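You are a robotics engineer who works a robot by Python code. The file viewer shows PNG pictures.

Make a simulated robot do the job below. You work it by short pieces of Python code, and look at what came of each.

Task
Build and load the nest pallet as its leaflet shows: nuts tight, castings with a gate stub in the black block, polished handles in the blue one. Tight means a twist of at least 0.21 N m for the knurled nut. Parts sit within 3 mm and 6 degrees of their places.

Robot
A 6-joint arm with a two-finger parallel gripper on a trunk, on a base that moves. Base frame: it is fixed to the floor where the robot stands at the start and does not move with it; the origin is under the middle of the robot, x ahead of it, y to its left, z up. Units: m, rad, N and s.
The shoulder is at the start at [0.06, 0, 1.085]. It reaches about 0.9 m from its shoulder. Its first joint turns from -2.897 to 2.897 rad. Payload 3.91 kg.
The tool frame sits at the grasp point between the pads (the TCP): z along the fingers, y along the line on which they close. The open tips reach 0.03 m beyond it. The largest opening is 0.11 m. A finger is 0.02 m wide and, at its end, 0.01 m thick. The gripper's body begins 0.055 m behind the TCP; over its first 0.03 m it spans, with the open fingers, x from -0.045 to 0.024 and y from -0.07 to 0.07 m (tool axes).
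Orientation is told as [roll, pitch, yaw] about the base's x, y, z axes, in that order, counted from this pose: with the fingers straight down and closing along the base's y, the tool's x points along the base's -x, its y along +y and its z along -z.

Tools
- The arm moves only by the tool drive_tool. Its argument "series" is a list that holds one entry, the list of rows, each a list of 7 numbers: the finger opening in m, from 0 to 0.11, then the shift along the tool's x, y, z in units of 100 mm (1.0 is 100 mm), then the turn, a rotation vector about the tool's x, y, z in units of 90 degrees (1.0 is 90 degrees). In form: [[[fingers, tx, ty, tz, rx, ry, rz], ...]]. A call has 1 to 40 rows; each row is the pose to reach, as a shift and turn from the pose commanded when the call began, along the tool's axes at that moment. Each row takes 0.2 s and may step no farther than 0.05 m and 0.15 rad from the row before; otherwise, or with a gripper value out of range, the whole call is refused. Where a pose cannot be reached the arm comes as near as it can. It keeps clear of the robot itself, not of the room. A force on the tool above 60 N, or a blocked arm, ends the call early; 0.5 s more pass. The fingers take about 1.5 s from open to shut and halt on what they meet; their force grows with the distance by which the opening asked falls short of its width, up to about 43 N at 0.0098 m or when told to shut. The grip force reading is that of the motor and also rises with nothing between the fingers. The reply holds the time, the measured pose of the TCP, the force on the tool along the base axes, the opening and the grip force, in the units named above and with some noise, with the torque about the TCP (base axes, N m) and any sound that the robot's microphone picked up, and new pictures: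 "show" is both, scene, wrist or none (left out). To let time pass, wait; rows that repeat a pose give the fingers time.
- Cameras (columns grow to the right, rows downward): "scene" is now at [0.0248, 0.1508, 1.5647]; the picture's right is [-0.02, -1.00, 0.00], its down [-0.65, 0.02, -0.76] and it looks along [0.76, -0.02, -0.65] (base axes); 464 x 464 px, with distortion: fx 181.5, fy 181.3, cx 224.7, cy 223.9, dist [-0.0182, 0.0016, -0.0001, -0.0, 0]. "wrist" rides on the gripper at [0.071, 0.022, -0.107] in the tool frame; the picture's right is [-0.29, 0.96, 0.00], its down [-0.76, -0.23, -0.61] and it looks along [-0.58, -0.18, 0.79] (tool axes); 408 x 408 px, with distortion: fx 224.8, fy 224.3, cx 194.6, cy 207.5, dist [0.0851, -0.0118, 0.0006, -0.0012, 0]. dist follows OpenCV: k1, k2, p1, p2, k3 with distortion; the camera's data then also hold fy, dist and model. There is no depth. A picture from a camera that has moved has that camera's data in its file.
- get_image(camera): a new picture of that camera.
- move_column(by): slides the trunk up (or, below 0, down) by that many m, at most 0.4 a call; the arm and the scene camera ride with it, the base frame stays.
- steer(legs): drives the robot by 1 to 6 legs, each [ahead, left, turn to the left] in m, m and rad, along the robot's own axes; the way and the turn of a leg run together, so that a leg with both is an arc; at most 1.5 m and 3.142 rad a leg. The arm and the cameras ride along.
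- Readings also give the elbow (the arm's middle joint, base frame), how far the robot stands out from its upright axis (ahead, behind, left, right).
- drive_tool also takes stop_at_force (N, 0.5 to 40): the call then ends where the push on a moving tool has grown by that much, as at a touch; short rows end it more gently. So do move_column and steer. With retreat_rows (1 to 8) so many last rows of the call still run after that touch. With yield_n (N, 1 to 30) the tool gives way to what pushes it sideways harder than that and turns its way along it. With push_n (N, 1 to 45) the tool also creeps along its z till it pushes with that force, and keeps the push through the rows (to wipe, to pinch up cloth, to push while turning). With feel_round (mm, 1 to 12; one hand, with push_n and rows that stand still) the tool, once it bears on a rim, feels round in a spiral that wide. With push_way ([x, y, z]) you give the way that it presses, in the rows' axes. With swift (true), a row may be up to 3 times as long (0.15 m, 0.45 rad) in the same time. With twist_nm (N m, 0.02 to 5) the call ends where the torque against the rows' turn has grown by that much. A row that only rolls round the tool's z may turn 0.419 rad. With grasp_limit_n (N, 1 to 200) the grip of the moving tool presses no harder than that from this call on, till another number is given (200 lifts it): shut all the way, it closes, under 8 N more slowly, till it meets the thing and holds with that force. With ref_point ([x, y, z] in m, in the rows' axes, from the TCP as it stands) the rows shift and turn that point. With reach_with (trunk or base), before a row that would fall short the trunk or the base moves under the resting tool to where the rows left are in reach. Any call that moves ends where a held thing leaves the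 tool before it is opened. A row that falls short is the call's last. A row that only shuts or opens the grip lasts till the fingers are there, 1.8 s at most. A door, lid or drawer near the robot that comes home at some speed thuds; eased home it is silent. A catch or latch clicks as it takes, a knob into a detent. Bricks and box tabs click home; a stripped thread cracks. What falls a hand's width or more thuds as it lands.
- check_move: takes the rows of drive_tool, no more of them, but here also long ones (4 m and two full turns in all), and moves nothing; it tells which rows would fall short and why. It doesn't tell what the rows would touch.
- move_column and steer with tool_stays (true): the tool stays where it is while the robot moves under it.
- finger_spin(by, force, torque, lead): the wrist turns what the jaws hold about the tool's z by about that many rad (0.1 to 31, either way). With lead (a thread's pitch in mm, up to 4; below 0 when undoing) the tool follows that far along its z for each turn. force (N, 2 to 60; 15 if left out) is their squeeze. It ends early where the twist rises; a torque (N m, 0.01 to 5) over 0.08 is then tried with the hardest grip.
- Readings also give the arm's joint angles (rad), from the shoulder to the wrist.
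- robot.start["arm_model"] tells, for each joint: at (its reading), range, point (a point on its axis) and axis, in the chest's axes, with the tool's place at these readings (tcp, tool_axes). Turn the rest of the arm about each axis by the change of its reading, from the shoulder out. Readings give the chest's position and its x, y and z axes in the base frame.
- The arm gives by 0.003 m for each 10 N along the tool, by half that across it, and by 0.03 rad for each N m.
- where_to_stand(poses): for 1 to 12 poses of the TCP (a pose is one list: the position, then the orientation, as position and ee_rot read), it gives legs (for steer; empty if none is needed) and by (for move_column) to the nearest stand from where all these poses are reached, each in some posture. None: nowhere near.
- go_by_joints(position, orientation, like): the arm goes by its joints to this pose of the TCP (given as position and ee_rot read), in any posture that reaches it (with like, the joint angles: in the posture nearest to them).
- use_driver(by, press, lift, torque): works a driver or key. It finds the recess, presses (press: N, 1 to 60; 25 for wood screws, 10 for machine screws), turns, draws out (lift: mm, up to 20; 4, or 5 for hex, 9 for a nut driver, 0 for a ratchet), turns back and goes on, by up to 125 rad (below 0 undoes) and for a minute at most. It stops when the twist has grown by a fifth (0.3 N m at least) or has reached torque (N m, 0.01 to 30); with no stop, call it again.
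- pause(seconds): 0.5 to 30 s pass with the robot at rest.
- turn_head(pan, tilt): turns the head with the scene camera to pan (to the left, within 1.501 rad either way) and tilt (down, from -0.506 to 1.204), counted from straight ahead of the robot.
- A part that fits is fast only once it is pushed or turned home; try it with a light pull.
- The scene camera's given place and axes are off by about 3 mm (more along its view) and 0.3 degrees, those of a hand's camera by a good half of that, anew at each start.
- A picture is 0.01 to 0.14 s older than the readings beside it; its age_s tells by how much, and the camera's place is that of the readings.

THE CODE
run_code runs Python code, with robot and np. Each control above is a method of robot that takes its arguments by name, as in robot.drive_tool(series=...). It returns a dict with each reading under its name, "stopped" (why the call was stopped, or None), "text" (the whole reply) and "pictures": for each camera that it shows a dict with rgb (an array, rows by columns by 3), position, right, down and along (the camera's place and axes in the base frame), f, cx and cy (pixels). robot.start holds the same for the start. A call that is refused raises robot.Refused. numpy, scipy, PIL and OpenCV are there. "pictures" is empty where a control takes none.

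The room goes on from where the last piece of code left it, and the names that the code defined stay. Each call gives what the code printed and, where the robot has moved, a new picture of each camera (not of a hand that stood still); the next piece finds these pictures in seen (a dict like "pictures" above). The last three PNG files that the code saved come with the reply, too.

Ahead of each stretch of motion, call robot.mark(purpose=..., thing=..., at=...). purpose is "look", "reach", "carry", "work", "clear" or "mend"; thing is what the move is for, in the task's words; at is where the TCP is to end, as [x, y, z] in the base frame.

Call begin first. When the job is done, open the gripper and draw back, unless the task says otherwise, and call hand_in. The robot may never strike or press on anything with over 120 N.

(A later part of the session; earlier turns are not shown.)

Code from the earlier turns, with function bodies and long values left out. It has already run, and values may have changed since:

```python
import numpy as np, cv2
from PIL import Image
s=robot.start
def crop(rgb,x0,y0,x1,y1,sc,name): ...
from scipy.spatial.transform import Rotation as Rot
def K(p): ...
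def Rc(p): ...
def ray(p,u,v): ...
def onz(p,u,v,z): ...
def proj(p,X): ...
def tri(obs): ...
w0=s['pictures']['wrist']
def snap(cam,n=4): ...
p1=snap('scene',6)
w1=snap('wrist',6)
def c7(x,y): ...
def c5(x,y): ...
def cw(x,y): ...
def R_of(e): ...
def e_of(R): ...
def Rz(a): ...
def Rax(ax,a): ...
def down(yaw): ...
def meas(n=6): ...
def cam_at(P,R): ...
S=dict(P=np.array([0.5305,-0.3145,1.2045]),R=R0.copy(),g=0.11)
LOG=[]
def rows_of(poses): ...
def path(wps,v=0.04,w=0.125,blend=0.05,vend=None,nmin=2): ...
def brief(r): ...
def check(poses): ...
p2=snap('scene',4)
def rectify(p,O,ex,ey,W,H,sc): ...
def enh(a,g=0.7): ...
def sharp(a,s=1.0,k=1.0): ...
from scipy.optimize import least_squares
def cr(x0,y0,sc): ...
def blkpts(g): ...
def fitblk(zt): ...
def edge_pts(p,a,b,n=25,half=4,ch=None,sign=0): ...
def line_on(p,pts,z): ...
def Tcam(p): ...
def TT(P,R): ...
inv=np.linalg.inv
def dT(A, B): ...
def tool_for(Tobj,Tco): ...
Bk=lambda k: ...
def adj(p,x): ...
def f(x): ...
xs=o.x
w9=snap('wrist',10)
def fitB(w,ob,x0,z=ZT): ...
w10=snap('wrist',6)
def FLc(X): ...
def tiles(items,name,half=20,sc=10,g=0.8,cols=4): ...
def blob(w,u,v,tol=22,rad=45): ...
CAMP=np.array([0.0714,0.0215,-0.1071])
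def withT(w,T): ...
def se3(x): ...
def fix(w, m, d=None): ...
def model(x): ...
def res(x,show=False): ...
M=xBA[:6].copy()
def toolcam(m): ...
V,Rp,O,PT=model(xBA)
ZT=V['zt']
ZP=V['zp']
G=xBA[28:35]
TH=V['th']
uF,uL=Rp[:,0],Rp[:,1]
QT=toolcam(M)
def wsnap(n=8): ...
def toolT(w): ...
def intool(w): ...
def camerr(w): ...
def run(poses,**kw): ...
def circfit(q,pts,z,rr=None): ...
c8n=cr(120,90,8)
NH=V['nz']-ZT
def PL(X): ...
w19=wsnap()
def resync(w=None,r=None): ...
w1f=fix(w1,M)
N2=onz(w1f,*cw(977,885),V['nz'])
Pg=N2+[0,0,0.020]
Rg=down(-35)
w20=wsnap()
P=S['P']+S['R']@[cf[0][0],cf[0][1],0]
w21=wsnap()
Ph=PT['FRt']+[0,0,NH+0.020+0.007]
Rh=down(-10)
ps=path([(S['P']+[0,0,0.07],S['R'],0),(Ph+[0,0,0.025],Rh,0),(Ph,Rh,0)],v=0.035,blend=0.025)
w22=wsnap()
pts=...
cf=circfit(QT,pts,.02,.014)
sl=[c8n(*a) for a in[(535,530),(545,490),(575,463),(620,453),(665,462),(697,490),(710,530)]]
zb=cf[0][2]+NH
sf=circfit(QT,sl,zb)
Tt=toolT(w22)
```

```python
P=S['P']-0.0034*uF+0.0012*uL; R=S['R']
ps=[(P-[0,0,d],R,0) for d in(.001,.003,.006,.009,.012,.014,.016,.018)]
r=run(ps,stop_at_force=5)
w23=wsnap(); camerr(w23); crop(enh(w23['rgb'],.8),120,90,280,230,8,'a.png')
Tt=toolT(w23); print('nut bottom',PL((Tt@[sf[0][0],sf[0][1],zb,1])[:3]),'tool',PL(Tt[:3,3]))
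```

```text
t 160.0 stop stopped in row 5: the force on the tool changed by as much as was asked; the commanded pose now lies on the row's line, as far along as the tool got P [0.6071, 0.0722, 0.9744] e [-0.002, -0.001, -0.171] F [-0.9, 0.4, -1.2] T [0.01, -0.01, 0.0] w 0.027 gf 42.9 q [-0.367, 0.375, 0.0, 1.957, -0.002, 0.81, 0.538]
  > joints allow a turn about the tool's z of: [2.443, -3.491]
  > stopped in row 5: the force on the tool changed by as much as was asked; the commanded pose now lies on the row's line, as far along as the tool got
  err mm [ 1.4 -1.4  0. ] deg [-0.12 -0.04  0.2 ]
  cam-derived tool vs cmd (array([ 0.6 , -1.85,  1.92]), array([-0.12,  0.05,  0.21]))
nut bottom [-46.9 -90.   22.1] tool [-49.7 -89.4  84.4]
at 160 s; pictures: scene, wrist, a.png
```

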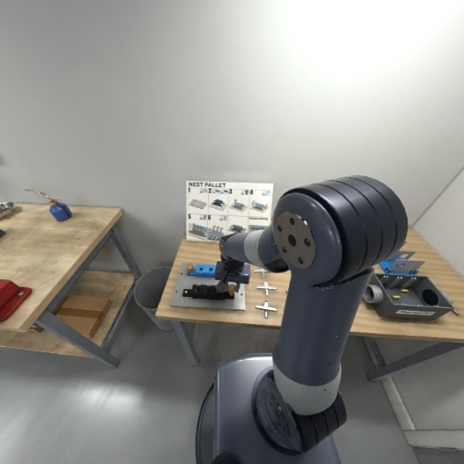

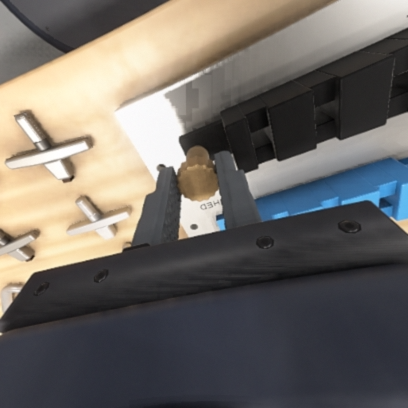

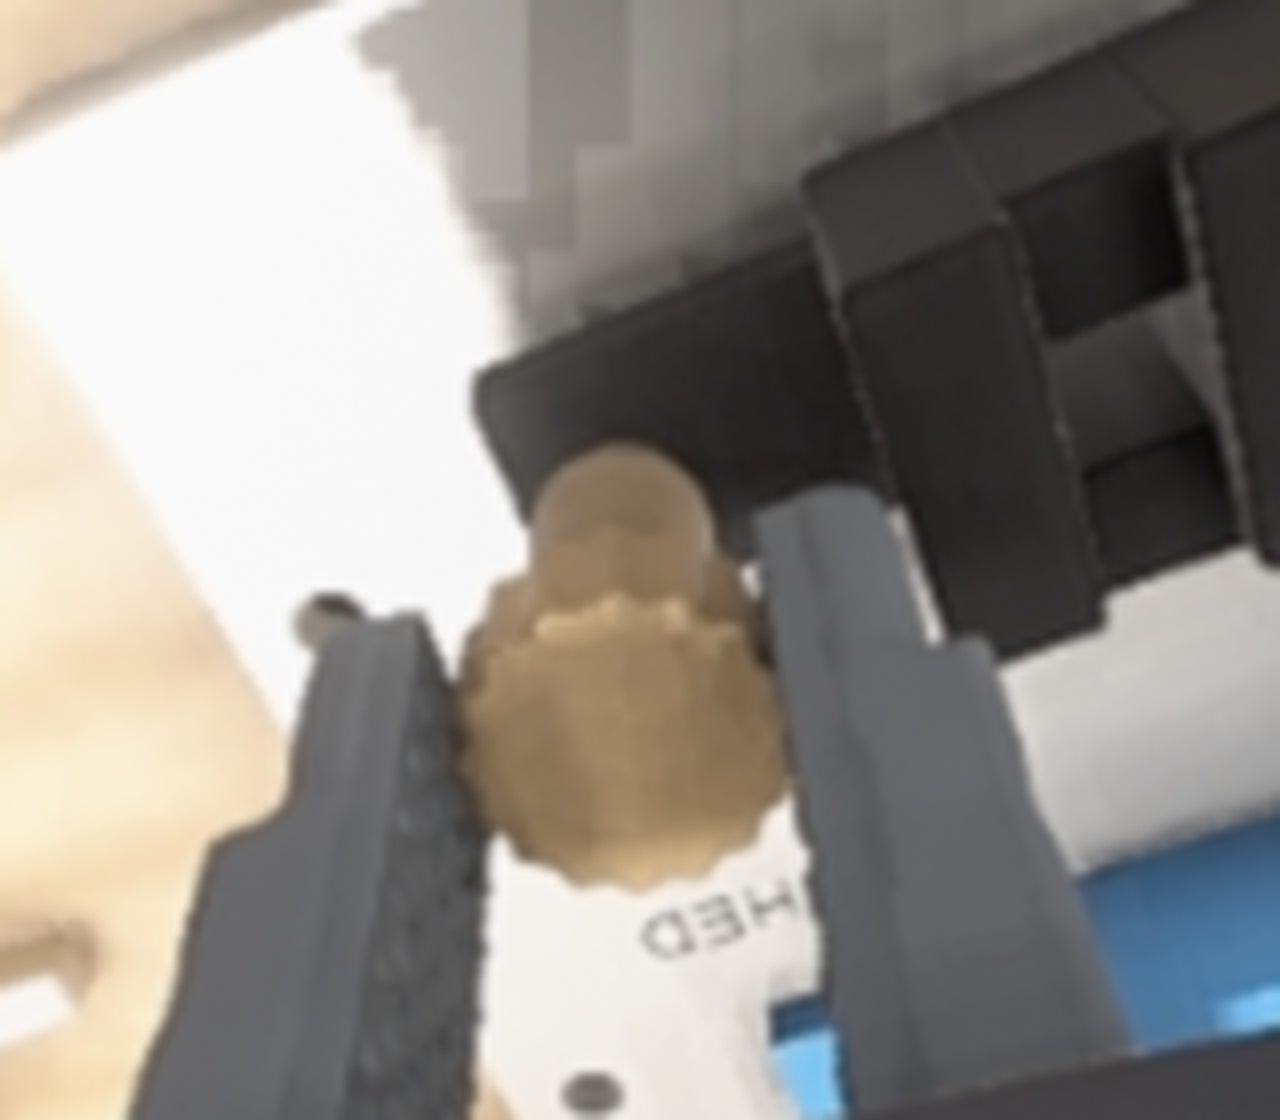

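```python
sl=[c8n(*a) for a in[(535,520),(547,478),(578,452),(622,442),(667,452),(700,480),(713,520)]]
x,e=circfit(QT,sl,zb); print('sleeve',x,e); print('nut bottom',PL((Tt@[x[0],x[1],zb,1])[:3]))
print('hFR',PL(onz(w23,*c8n(333,625),ZP)),'hBR',PL(onz(w23,*c8n(594,1092),ZP)),'tab',PL(onz(w23,*c8n(472,400),ZP+.008)))
for w,a,b,cc in((w22,(795,132),(828,237),(948,612)),(w23,(806,183),(845,296),(1000,665))):
    print(PL(onz(w,*c8n(*a),ZP)),PL(onz(w,*c8n(*b),ZP+G[5])),PL(onz(w,*c8n(*cc),ZP+G[5])))
crop(enh(w22['rgb'],.6),180,125,216,165,24,'a.png'); crop(enh(w23['rgb'],.6),180,125,216,165,24,'b.png')
```

```text
sleeve [-0.002   0.0002  0.009 ] 0.00010312885803449206
nut bottom [-47.7 -89.5  22.1]
hFR [ -39.7 -129.2    0. ] hBR [  40.5 -128.8    0. ] tab [ -60.7 -101.1    8. ]
[-65.4 -62.1   0. ] [-65.9 -62.2  36.5] [-27.7 -61.9  36.5]
[-65.4 -62.5   0. ] [-66.  -62.2  36.5] [-26.8 -58.8  36.5]
at 160 s; pictures: a.png, b.png
```

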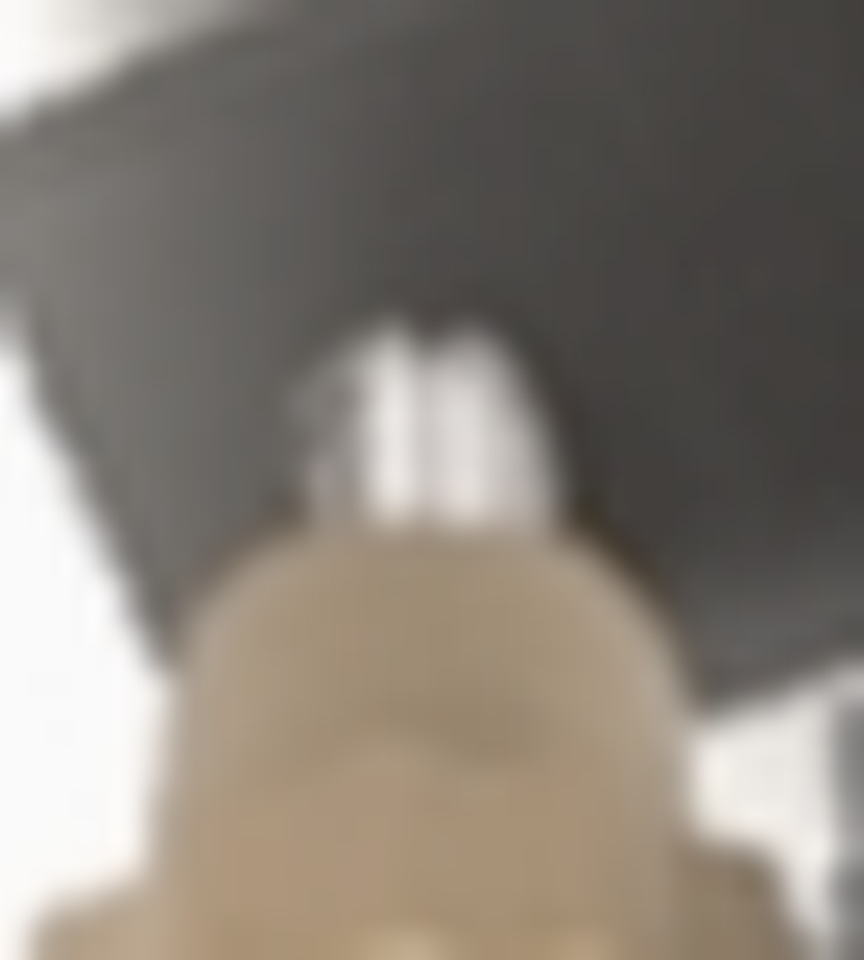

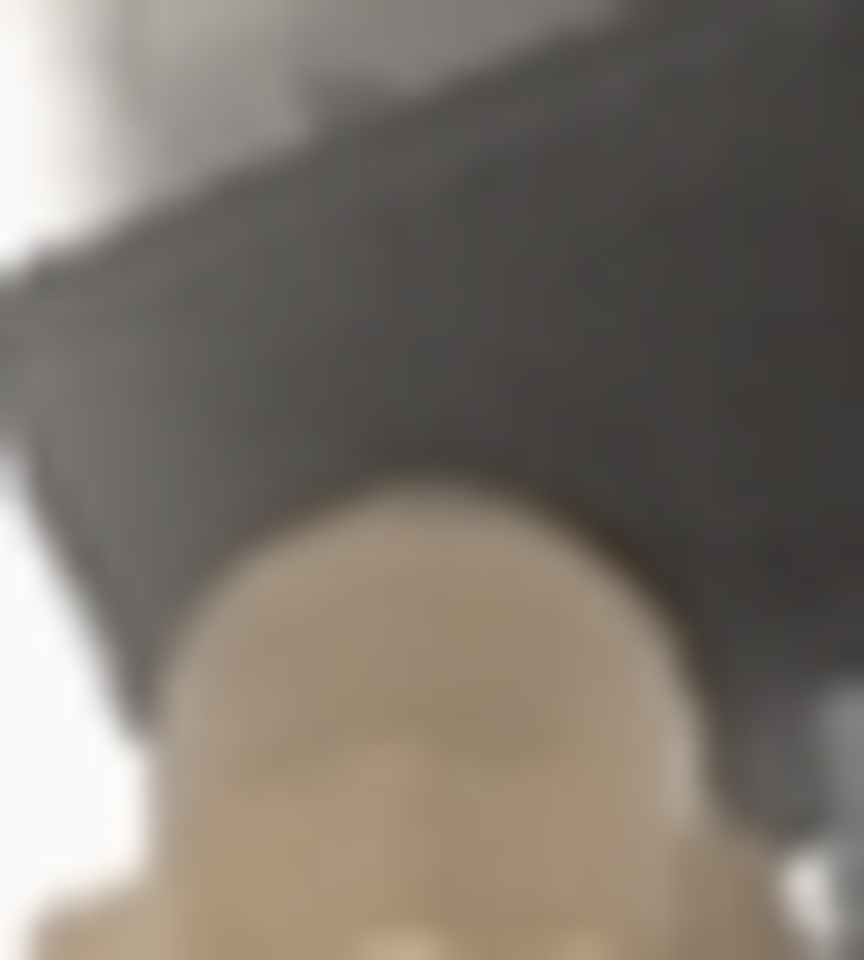

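```python
r=run([(S['P'],S['R'],0)]*5,push_n=6,feel_round=3)
w24=wsnap(); camerr(w24); crop(enh(w24['rgb'],.8),120,90,280,230,8,'a.png')
Tt=toolT(w24); print('nut bottom',PL((Tt@[x[0],x[1],zb,1])[:3]),'tool',PL(Tt[:3,3]))
```

```text
t 165.8 stop stopped in row 5: it sank and bears again, or is held from two sides; the commanded pose is now the measured one P [0.6071, 0.0745, 0.9666] e [-0.002, -0.001, -0.171] F [-0.8, -3.6, -0.7] T [-0.05, -0.07, -0.04] w 0.027 gf 43.0 q [-0.368, 0.4, 0.0, 1.962, -0.002, 0.78, 0.541]
  > mean force: [1.56, 0.57, 3.3]
  > joints allow a turn about the tool's z of: [2.443, -3.491]
  > the tool went since the first touch: [0.0001, 0.0001, 0.0]
  > stopped in row 5: it sank and bears again, or is held from two sides; the commanded pose is now the measured one
  err mm [0. 0. 0.] deg [0. 0. 0.]
  cam-derived tool vs cmd (array([-1.12, -1.68,  0.15]), array([-0.04, -0.02, -0.04]))
nut bottom [-48.  -88.5  12.6] tool [-50.1 -88.4  74.8]
at 166 s; pictures: scene, wrist, a.png
```

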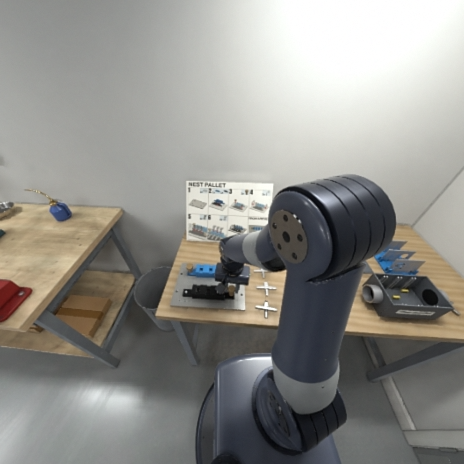

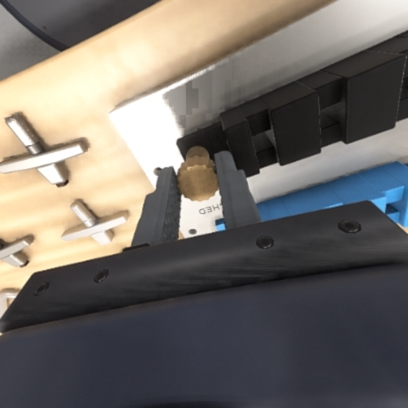

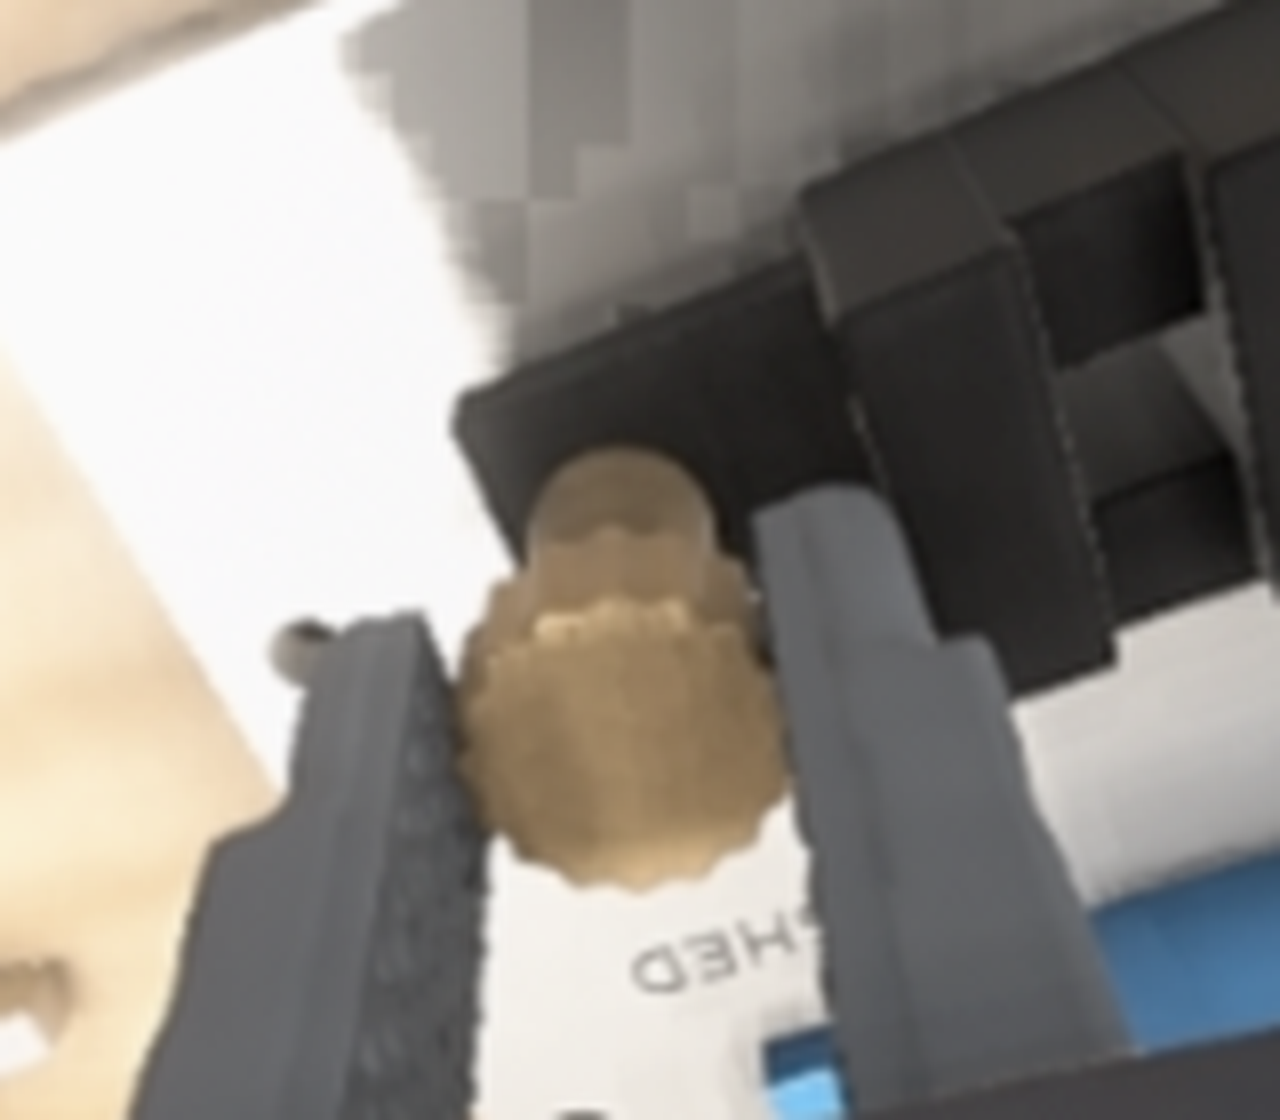

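```python
robot.mark(purpose="work",thing="second knurled nut",at=(S['P']-[0,0,0.004]).tolist())
P=S['P']+S['R']@[-0.0026,0,0]+[0,-0.0003,0.0003]
r=run([(S['P'],S['R'],0.035),(P,S['R'],0.036)])
w25=wsnap(6); crop(enh(w25['rgb'],.8),120,90,280,230,8,'a.png'); print(PL(toolT(w25)[:3,3]))
```

```text
t 167.1 stop None P [0.6106, 0.0751, 0.9663] e [-0.004, -0.001, -0.171] F [0.3, 0.3, 0.3] T [0.0, -0.01, -0.03] w 0.0358 gf 0.0 q [-0.367, 0.407, 0.0, 1.95, -0.003, 0.787, 0.541]
  > joints allow a turn about the tool's z of: [2.443, -3.491]
  err mm [ 0.9  1.3 -0.6] deg [-0.11  0.02 -0.  ]
[-45.9 -87.9  74.5]
at 167 s; pictures: scene, wrist, a.png
```

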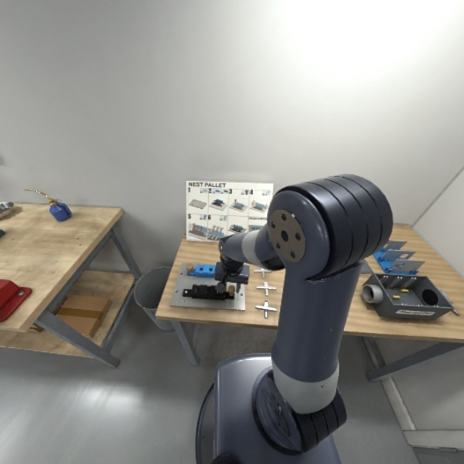

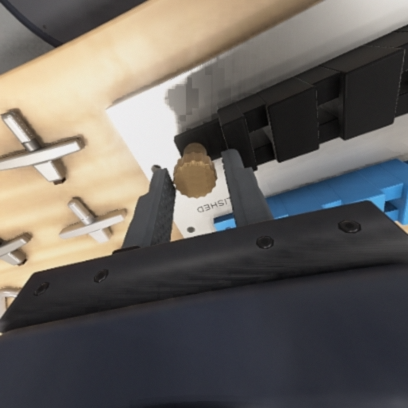

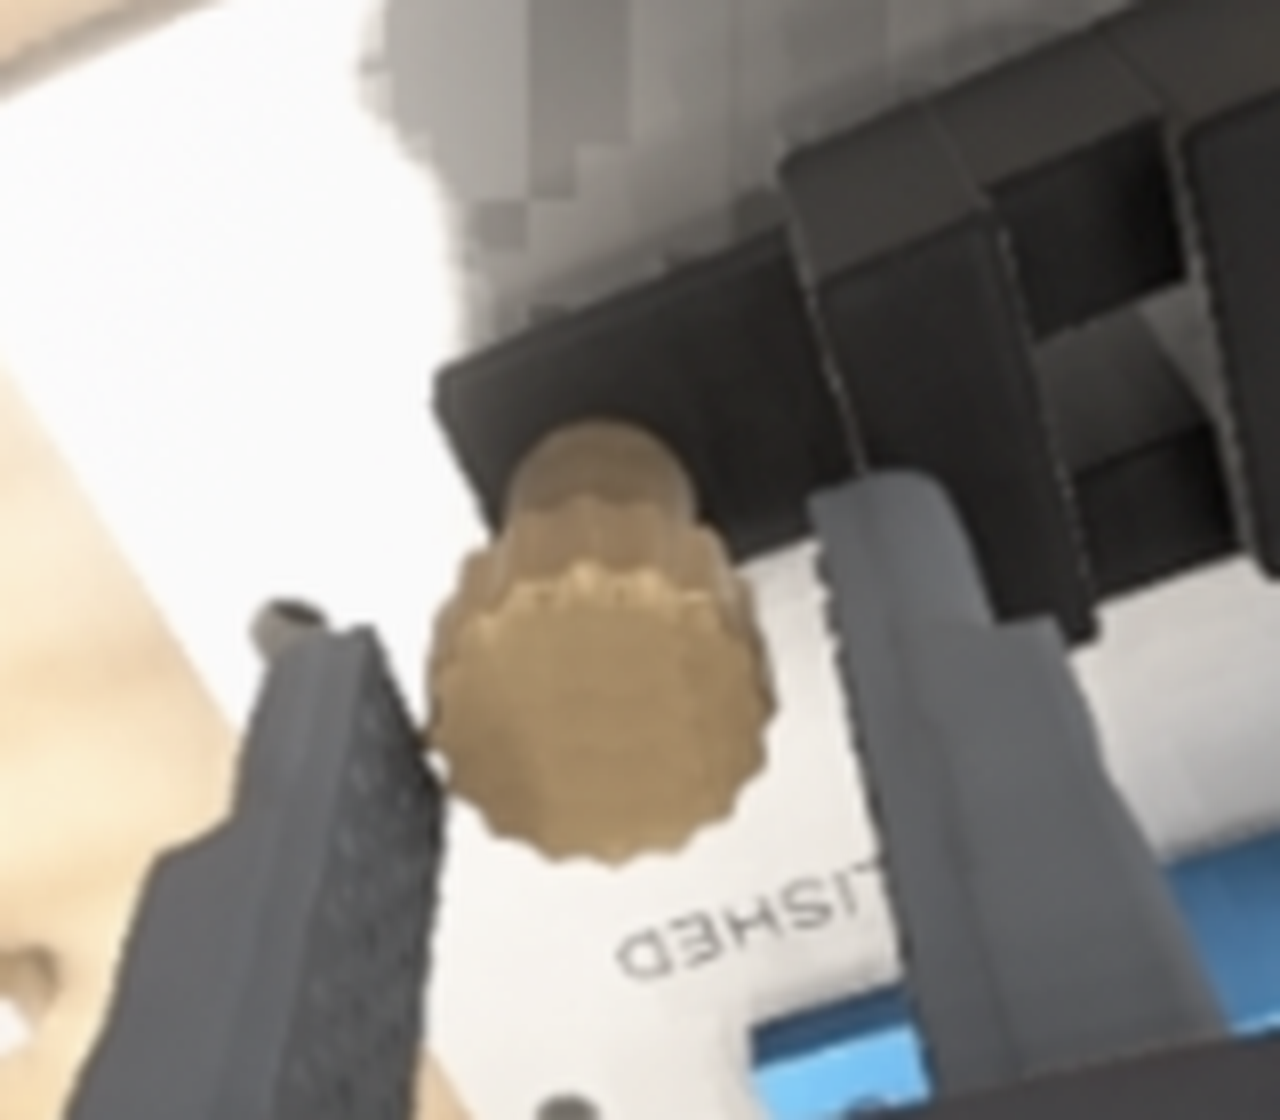

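```python
pts=[c8n(*a) for a in[(436,748),(452,795),(497,835),(555,861),(615,870),(678,853),(730,815),(767,763),(776,707),(760,652),(715,600),(655,570),(588,563),(525,582),(470,628)]]
cf=circfit(QT,pts,.02,.014); print(cf)
P=S['P']+S['R']@[cf[0][0],cf[0][1],0]
r=run([(P,S['R'],0.031),(P,S['R'],0.022)])
r=robot.finger_spin(by=31,force=15,torque=0.3,lead=1.25); LOG.append(r); brief(r)
w26=wsnap(6); crop(enh(w26['rgb'],.8),120,90,280,230,8,'a.png'); print(PL(toolT(w26)[:3,3]))
```

```text
(array([ 0.001 , -0.0011,  0.0192]), np.float64(0.00019735885641173538))
t 167.8 stop None P [0.6105, 0.0724, 0.9658] e [-0.004, -0.001, -0.171] F [2.4, 0.4, 0.1] T [-0.02, 0.02, 0.01] w 0.0275 gf 22.2 q [-0.365, 0.405, 0.0, 1.955, -0.005, 0.784, 0.539]
  > joints allow a turn about the tool's z of: [2.443, -3.491]
  err mm [ 2.  -0.5 -1.1] deg [-0.11  0.02 -0.  ]
t 227.6 stop None P [0.6081, 0.0728, 0.9636] e [-0.012, 0.001, -2.279] F [0.3, 0.2, 0.4] T [0.03, 0.01, 0.0] w 0.0428 gf 0.0 q [-0.358, 0.41, 0.0, 1.958, 0.014, 0.777, 2.628]
  > mean force: [0.25, 0.27, -0.27]
  > fingers rolled: 17.802
  > strokes: 7
[-47.9 -88.2  71.5]
at 228 s; pictures: scene, wrist, a.png
```

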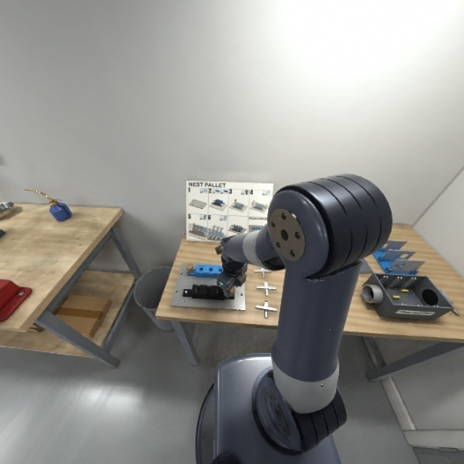

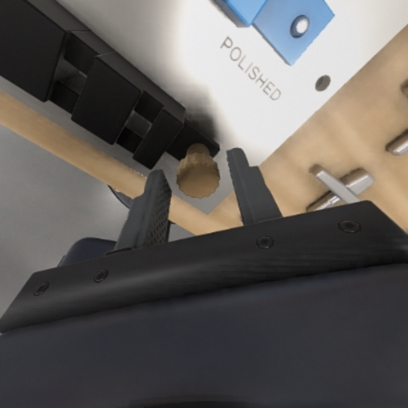

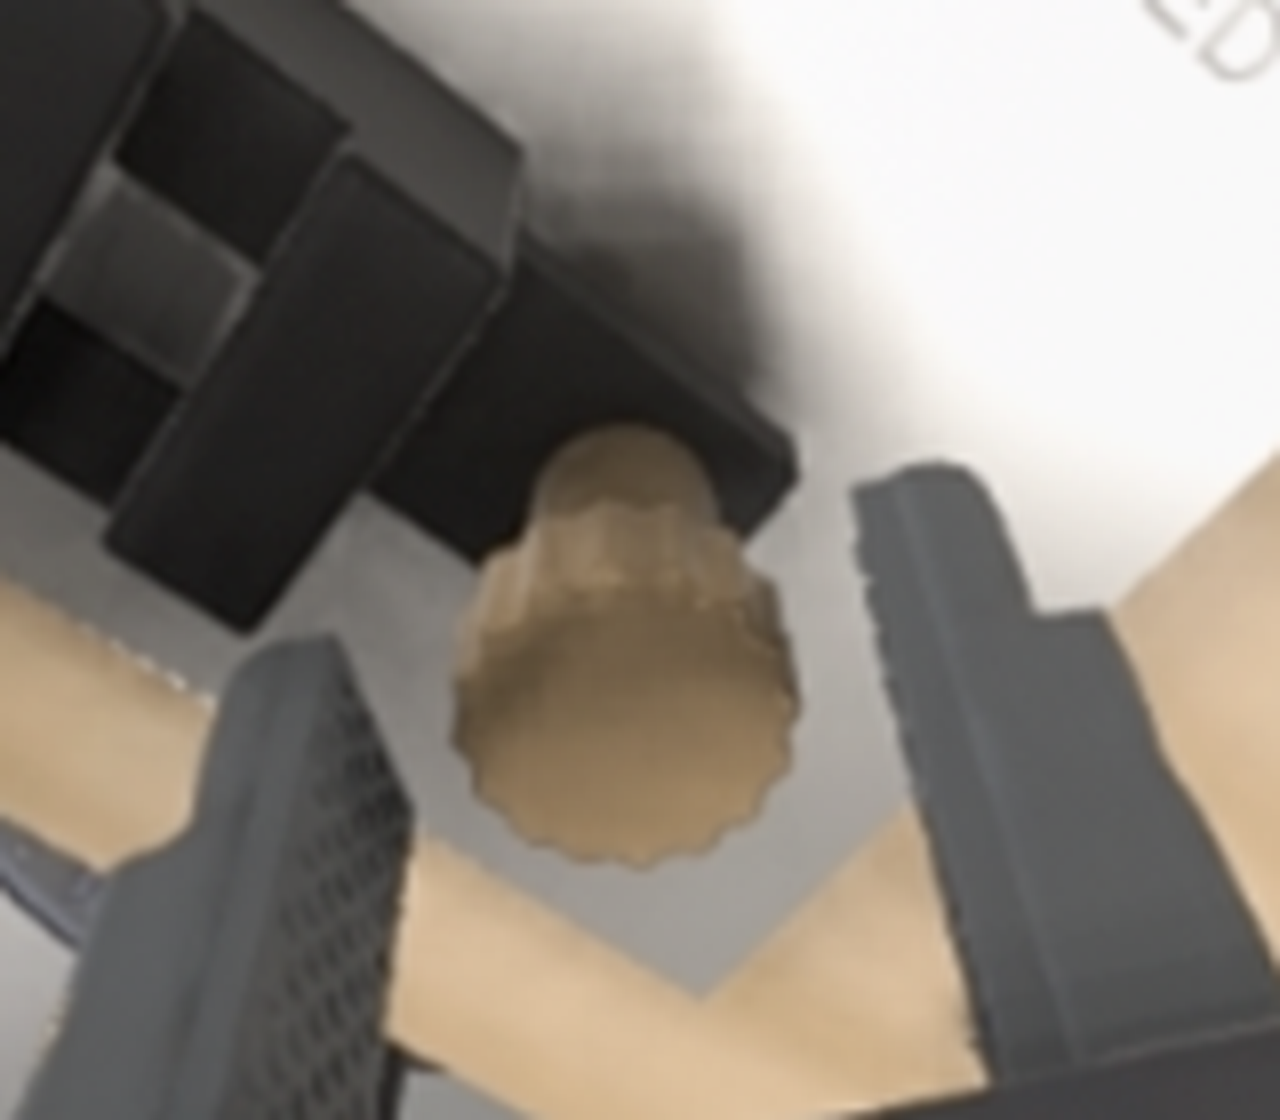

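```python
r=robot.finger_spin(by=31,force=15,torque=0.3,lead=1.25); LOG.append(r); brief(r)
w27=wsnap(8); crop(enh(w27['rgb'],.8),120,90,280,230,8,'a.png'); print(PL(toolT(w27)[:3,3]))
```

```text
t 281.8 stop the twist at the wrist rose to the torque asked for P [0.6086, 0.0724, 0.9636] e [0.002, 0.007, -0.825] F [-0.3, -0.4, -0.3] T [0.0, 0.03, -0.03] w 0.0432 gf 0.1 q [-0.356, 0.41, 0.0, 1.957, 0.014, 0.777, 1.173]
  > mean force: [-0.31, 0.16, 0.28]
  > fingers rolled: 7.889
  > strokes: 6
  > stopped: the twist at the wrist rose to the torque asked for
[-46.9 -88.3  72. ]
at 282 s; pictures: scene, wrist, a.png
```

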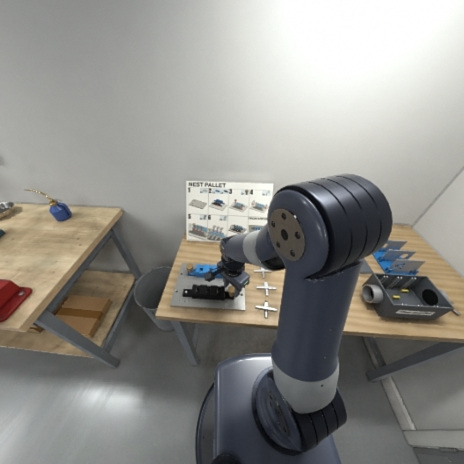

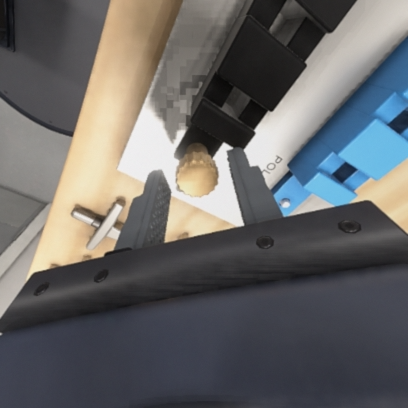

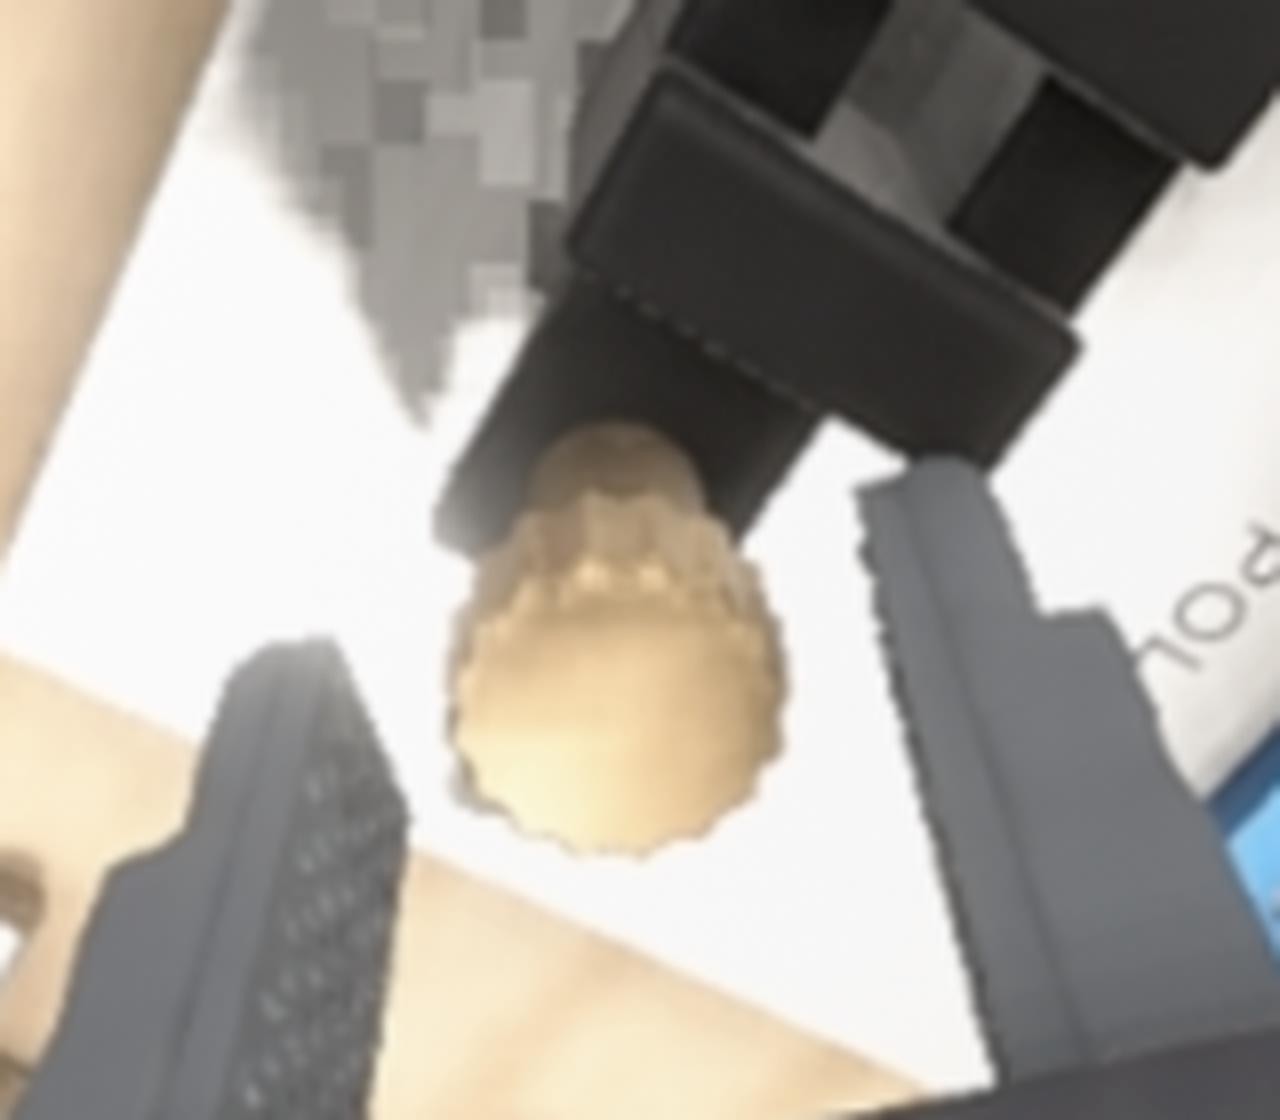

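```python
pts=[c8n(*a) for a in[(455,735),(480,795),(520,832),(578,853),(643,857),(705,837),(752,800),(780,748),(783,690),(762,635),(715,588),(655,565),(592,565),(532,588),(487,628),(460,680)]]
cf=circfit(QT,pts,.02,.014); print('nut2 top',PL((toolT(w27)@[*cf[0],1])[:3]))
resync(w27); S['g']=0.043
AM=s['arm_model']; CH=np.mean([l['chest position'] for l in LOG],0); print(CH,np.std([l['chest position'] for l in LOG],0))
JI=[0,1,3,4,5,6]; QA=np.array(AM['at']); RNG=np.array(AM['range'])
def fk(q,full=False):
    T=np.eye(4); pts=[]
    for i in JI:
        a=np.array(AM['axis'][i]); a/=np.linalg.norm(a); pnt=np.array(AM['point'][i]); pts.append((T@[*pnt,1])[:3]+CH)
        R=Rot.from_rotvec(a*(q[i]-QA[i])).as_matrix(); T=T@TT(pnt-R@pnt,R)
    T=TT(CH,np.eye(3))@T@TT(AM['tcp'],np.array(AM['tool_axes']).T)
    return (T,np.array(pts)) if full else T
def ik(P,R,q0):
    def f(x):
        q=np.zeros(7); q[JI]=x; T=fk(q); return np.r_[(T[:3,3]-P)*5,Rot.from_matrix(T[:3,:3]@R.T).as_rotvec()]
    o=least_squares(f,np.array(q0)[JI],method='lm'); q=np.zeros(7); q[JI]=o.x
    return q,o.cost<1e-7 and all(RNG[i,0]<=q[i]<=RNG[i,1] for i in JI)
print(fk(LOG[-1]['joint angles'])[:3,3],LOG[-1]['position'])
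def top(w,x0,x1,y0,y1,z,sc=5000):
    # picture up = +x, right = -y
    return rectify(w,np.array([x0,y1,z]),np.array([0,-1.,0]),np.array([1.,0,0]),y1-y0,x1-x0,sc)
w9f=fix(w9,M); w10f=fix(w10,M)
a=top(w9f,.66,.82,-.36,-.20,ZT+.006); b=top(w1f,.66,.82,-.36,-.20,ZT+.006)
Image.fromarray(np.hstack([a,b])).save('a.png')
q1=adj(p1,xs); Image.fromarray(np.hstack([top(q1,.80,.98,-.46,-.28,ZT+.004,4000),top(w1f,.80,.98,-.46,-.28,ZT+.006,4000)])).save('b.png')
Image.fromarray(top(w22,.49,.76,-.24,0.0,ZT+.012,4000)).save('c.png')
```

```text
nut2 top [-46.2 -89.4  48.2]
[ 0.2403 -0.0436  1.0841] [0.0004 0.0005 0.0004]
[0.6094 0.0736 0.964 ] [0.6086, 0.0724, 0.9636]
at 282 s; pictures: a.png, b.png, c.png
```

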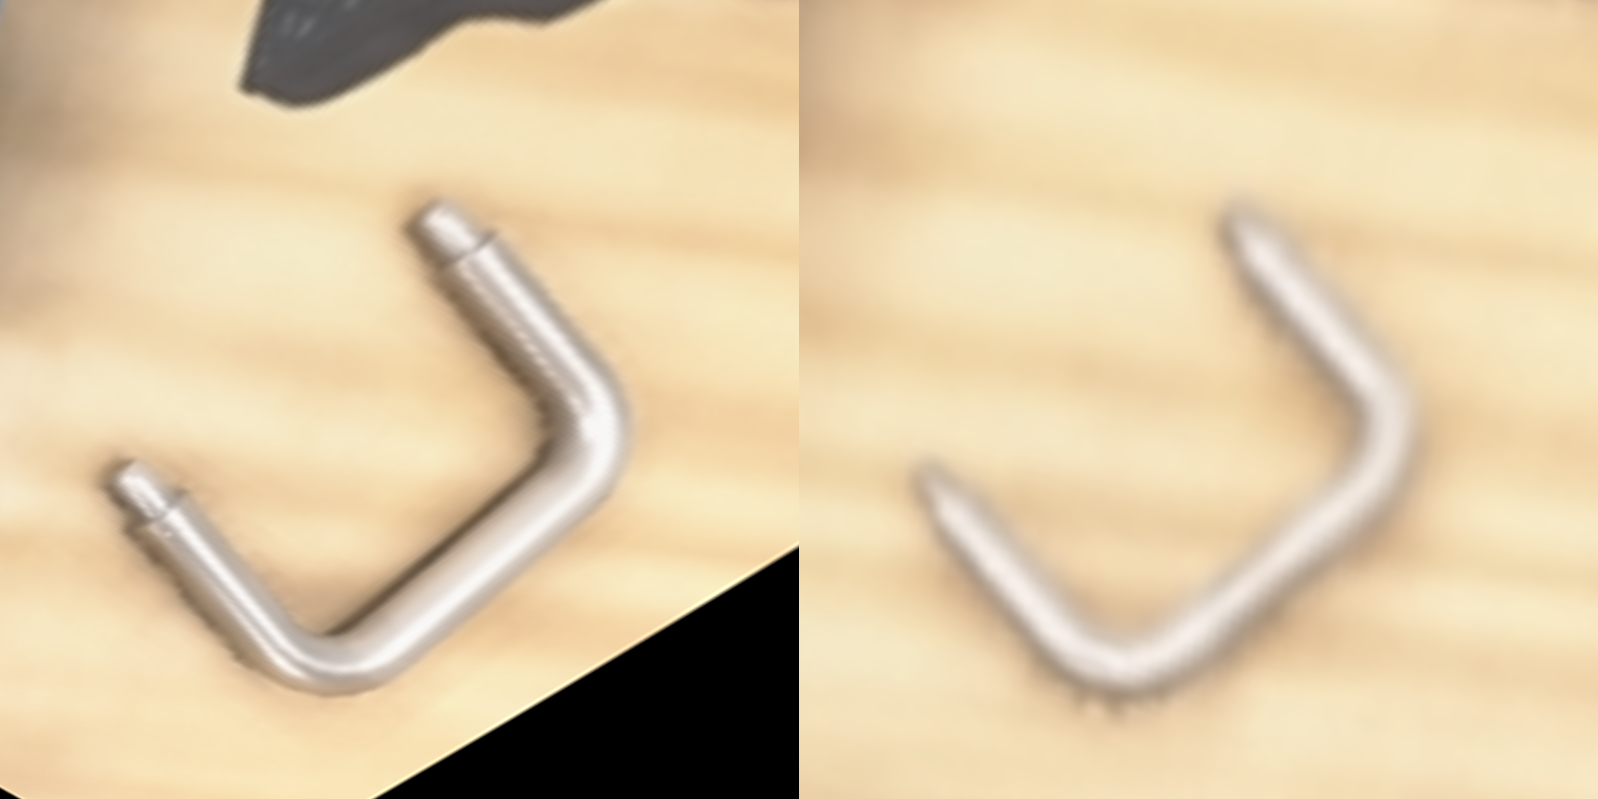

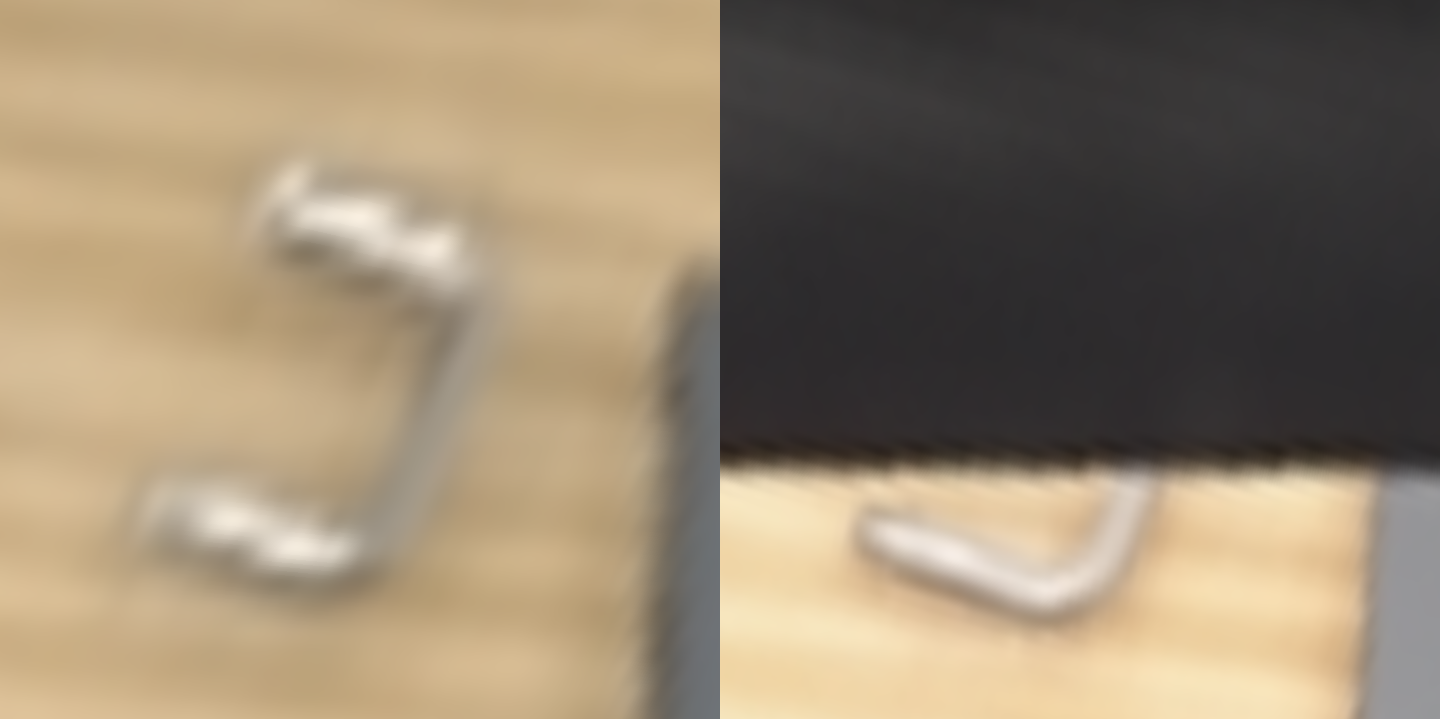

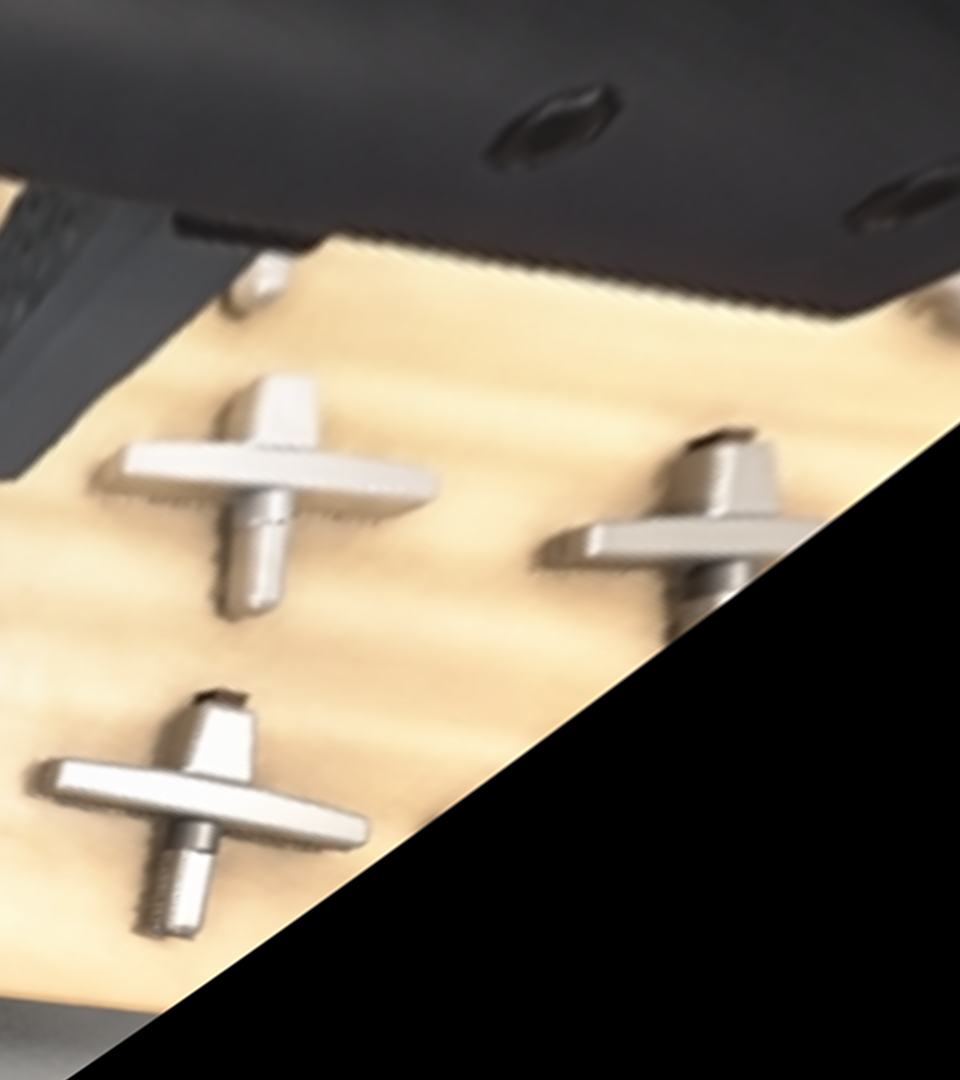

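```python
UP=np.array([0,0,1.])
def hd(a): return np.array([np.cos(np.radians(a)),np.sin(np.radians(a)),0])
def frame(x,z): return np.array([x,np.cross(z,x),z]).T
def pickR(h,th=45):  # h: heading of the way that will point down; camera on the upper side
    d=hd(h); t=np.radians(th); return frame(np.cos(t)*d+np.sin(t)*UP,np.sin(t)*d-np.cos(t)*UP)
def objlie(h): d=hd(h); return frame(UP,d)          # part frame: z = way that goes down, x = face that lay up
def objstand(h): return frame(hd(h),-UP)            # h: heading of the hand's side
def pickP(Cc,h,th=45,clear=0.001):                  # Cc: table point under the lowest finger corner
    R=pickR(h,th); return np.array([Cc[0],Cc[1],ZT+clear])-R@[-0.01,0,0.03]
U2=(np.array([0.7514,-0.2565,ZT+.0055]),40.1); U1=(np.array([0.885,-0.3305,ZT+.0055]),68.8)
HL=O+0.128*uL; HR=O-0.128*uL
q0=LOG[-1]['joint angles']
for nm,(tip,h) in(('U2',U2),('U1',U1)):
  for th in(45,35):
    P=pickP(tip-0.038*hd(h),h,th); R=pickR(h,th); Tg=inv(TT(P,R))@TT(tip,objlie(h))
    for qq in ([.6,.7,0,1.3,.8,1.3,1.5],):
        q,ok=ik(P,R,qq); print(nm,th,'pick',P,q.round(2),ok,ik(P+[0,0,.06],R,q)[0].round(2))
    for e,Hh,hh,qq in(('left',HL,TH,[-.8,.9,0,.8,.8,1.3,2]),('right',HR,TH-180,[.3,.4,0,1.9,-.8,1.0,-1.5])):
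        T=TT(Hh,objstand(hh))@inv(Tg); q,ok=ik(T[:3,3],T[:3,:3],qq); print('   place',e,T[:3,3],q.round(2),ok)
w0f=fix(w0,M)
for nm,a in dict(barend=(288,472),centre=(405,543),hub=(455,500),stem=(333,578)).items(): print(nm,onz(w0f,*cr(0,180,8)(*a),ZT+.011))
q2=adj(p2,xs); c8s=cr(320,225,8)
for nm,a,z in[('barend',(1117,717),ZT+.008),('stem',(1050,615),ZT+.008),('box FL bot',(475,733),ZT),('box FR bot',(915,758),ZT)]+[(k,a,z) for z in(.96,.98) for k,a in(('FLt',(590,635)),('FRt',(1063,668)),('BRt',(857,413)),('BLt',(432,392)))]: print(nm,onz(q2,*c8s(*a),z))
```

```text
U2 45 pick [ 0.7115 -0.2901  0.9069] [0.85 0.9  0.   1.56 1.03 0.97 0.86] True [0.85 0.77 0.   1.57 0.96 1.04 0.99]
   place left [0.6751 0.3082 0.9441] [-0.91  1.2   0.    0.75 -0.42  1.86  2.58] True
   place right [0.6509 0.0056 0.9441] [ 0.27  0.66  0.    1.92  0.96  1.01 -2.48] True
U2 35 pick [ 0.7154 -0.2868  0.9089] [0.78 0.85 0.   1.56 0.85 0.87 1.06] True [0.78 0.72 0.   1.55 0.77 0.96 1.18]
   place left [0.6753 0.3103 0.9389] [-0.93  1.33  0.    0.6  -0.51  2.04  2.55] False
   place right [0.6507 0.0036 0.9389] [ 0.34  0.76  0.    1.9   1.05  1.15 -2.63] True
U1 45 pick [ 0.8661 -0.3791  0.9069] [0.74 1.58 0.   0.07 0.74 1.77 1.24] True [0.74 1.5  0.   0.08 0.75 1.83 1.3 ]
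   place left [0.6751 0.3082 0.9441] [-0.91  1.2   0.    0.75 -0.42  1.86  2.58] True
   place right [0.6509 0.0056 0.9441] [ 0.27  0.66  0.    1.92  0.96  1.01 -2.48] True
U1 35 pick [ 0.868  -0.3743  0.9089] [0.7  1.45 0.   0.27 0.58 1.63 1.22] True [0.7  1.38 0.   0.24 0.58 1.71 1.27]
   place left [0.6753 0.3103 0.9389] [-0.93  1.33  0.    0.6  -0.51  2.04  2.55] False
   place right [0.6507 0.0036 0.9389] [ 0.34  0.76  0.    1.9   1.05  1.15 -2.63] True
barend [ 0.5069 -0.7566  0.8886]
centre [ 0.5453 -0.7448  0.8886]
hub [ 0.533  -0.7176  0.8886]
stem [ 0.5525 -0.7767  0.8886]
barend [ 0.5173 -0.7711  0.8856]
stem [ 0.5659 -0.7861  0.8856]
box FL bot [ 0.5229 -0.4691  0.8776]
box FR bot [ 0.5056 -0.6675  0.8776]
FLt [ 0.5297 -0.4766  0.96  ]
FRt [ 0.5094 -0.6714  0.96  ]
BRt [ 0.6338 -0.6891  0.96  ]
BLt [ 0.6509 -0.485   0.96  ]
FLt [ 0.5207 -0.4573  0.98  ]
FRt [ 0.5011 -0.6456  0.98  ]
BRt [ 0.6214 -0.6627  0.98  ]
BLt [ 0.6379 -0.4653  0.98  ]
at 282 s; pictures: none, as the robot has not moved
```

```python
FL=np.diag([-1.,-1,1])
def pickPose(Cc,h,th=45,clear=0.001,low=False):
    R=pickR(h,th); P=np.array([Cc[0],Cc[1],ZT+clear])-R@[-0.01,0,0.03]
    return P,(R@FL if low else R)
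print('stub end',tri([(q2,*c8s(385,553)),(w1f,140,148)]))
tip,h=U2; P,R=pickPose(tip-0.037*hd(h),h,45,0.001,True); print(P,e_of(R),'camera',P+R@CAMP,'wrist',P-R[:,2]*.205)
def jpath(ps,q0=None,show=3):
    q=np.array(q0 if q0 is not None else LOG[-1]['joint angles']); out=[]
    for i,(P,R,g) in enumerate(ps):
        q,ok=ik(P,R,q); out.append(q)
        if i%show==0 or not ok or i==len(ps)-1: print(i,P.round(3),q[JI].round(2),ok,'wrist',fk(q,True)[1][4].round(2))
    return q
Ppre=P+[0,0,0.035]-0.015*hd(h)
ps=path([(S['P']+[0,0,0.045],S['R'],0.05),(Ppre+[-0.01,0.03,0.05],R,0.11),(Ppre,R,0.11)],blend=[0.03,0.04]); print(len(ps)); q=jpath(ps); check(ps)
```

```text
stub end (array([ 0.5811, -0.4304,  0.9364]), [array([-0., -0.]), array([-0., -0.])])
[ 0.7123 -0.2894  0.9069] [ 0.     -0.7854  0.6999] camera [ 0.6019 -0.3543  0.9322] wrist [ 0.6014 -0.3828  1.0519]
18
0 [0.609 0.073 0.979] [-0.35  0.37  1.95  0.01  0.82  1.17] True wrist [0.61 0.07 1.18]
3 [0.622 0.016 1.006] [-0.19  0.24  2.01 -0.02  0.75  0.79] True wrist [0.59 0.01 1.21]
6 [ 0.64  -0.057  1.002] [0.1  0.22 2.09 0.2  0.53 0.02] True wrist [ 0.58 -0.07  1.2 ]
9 [ 0.657 -0.129  0.999] [ 0.43  0.3   2.06  0.73  0.54 -1.06] True wrist [ 0.57 -0.17  1.18]
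12 [ 0.675 -0.202  0.995] [ 0.69  0.47  1.91  0.96  0.78 -1.79] True wrist [ 0.57 -0.27  1.16]
15 [ 0.694 -0.279  0.974] [ 0.86  0.72  1.64  0.96  1.04 -2.18] True wrist [ 0.58 -0.37  1.12]
17 [ 0.701 -0.299  0.942] [ 0.88  0.82  1.57  0.97  1.03 -2.22] True wrist [ 0.59 -0.39  1.09]
every row is in reach
at 282 s; pictures: scene, wrist
```

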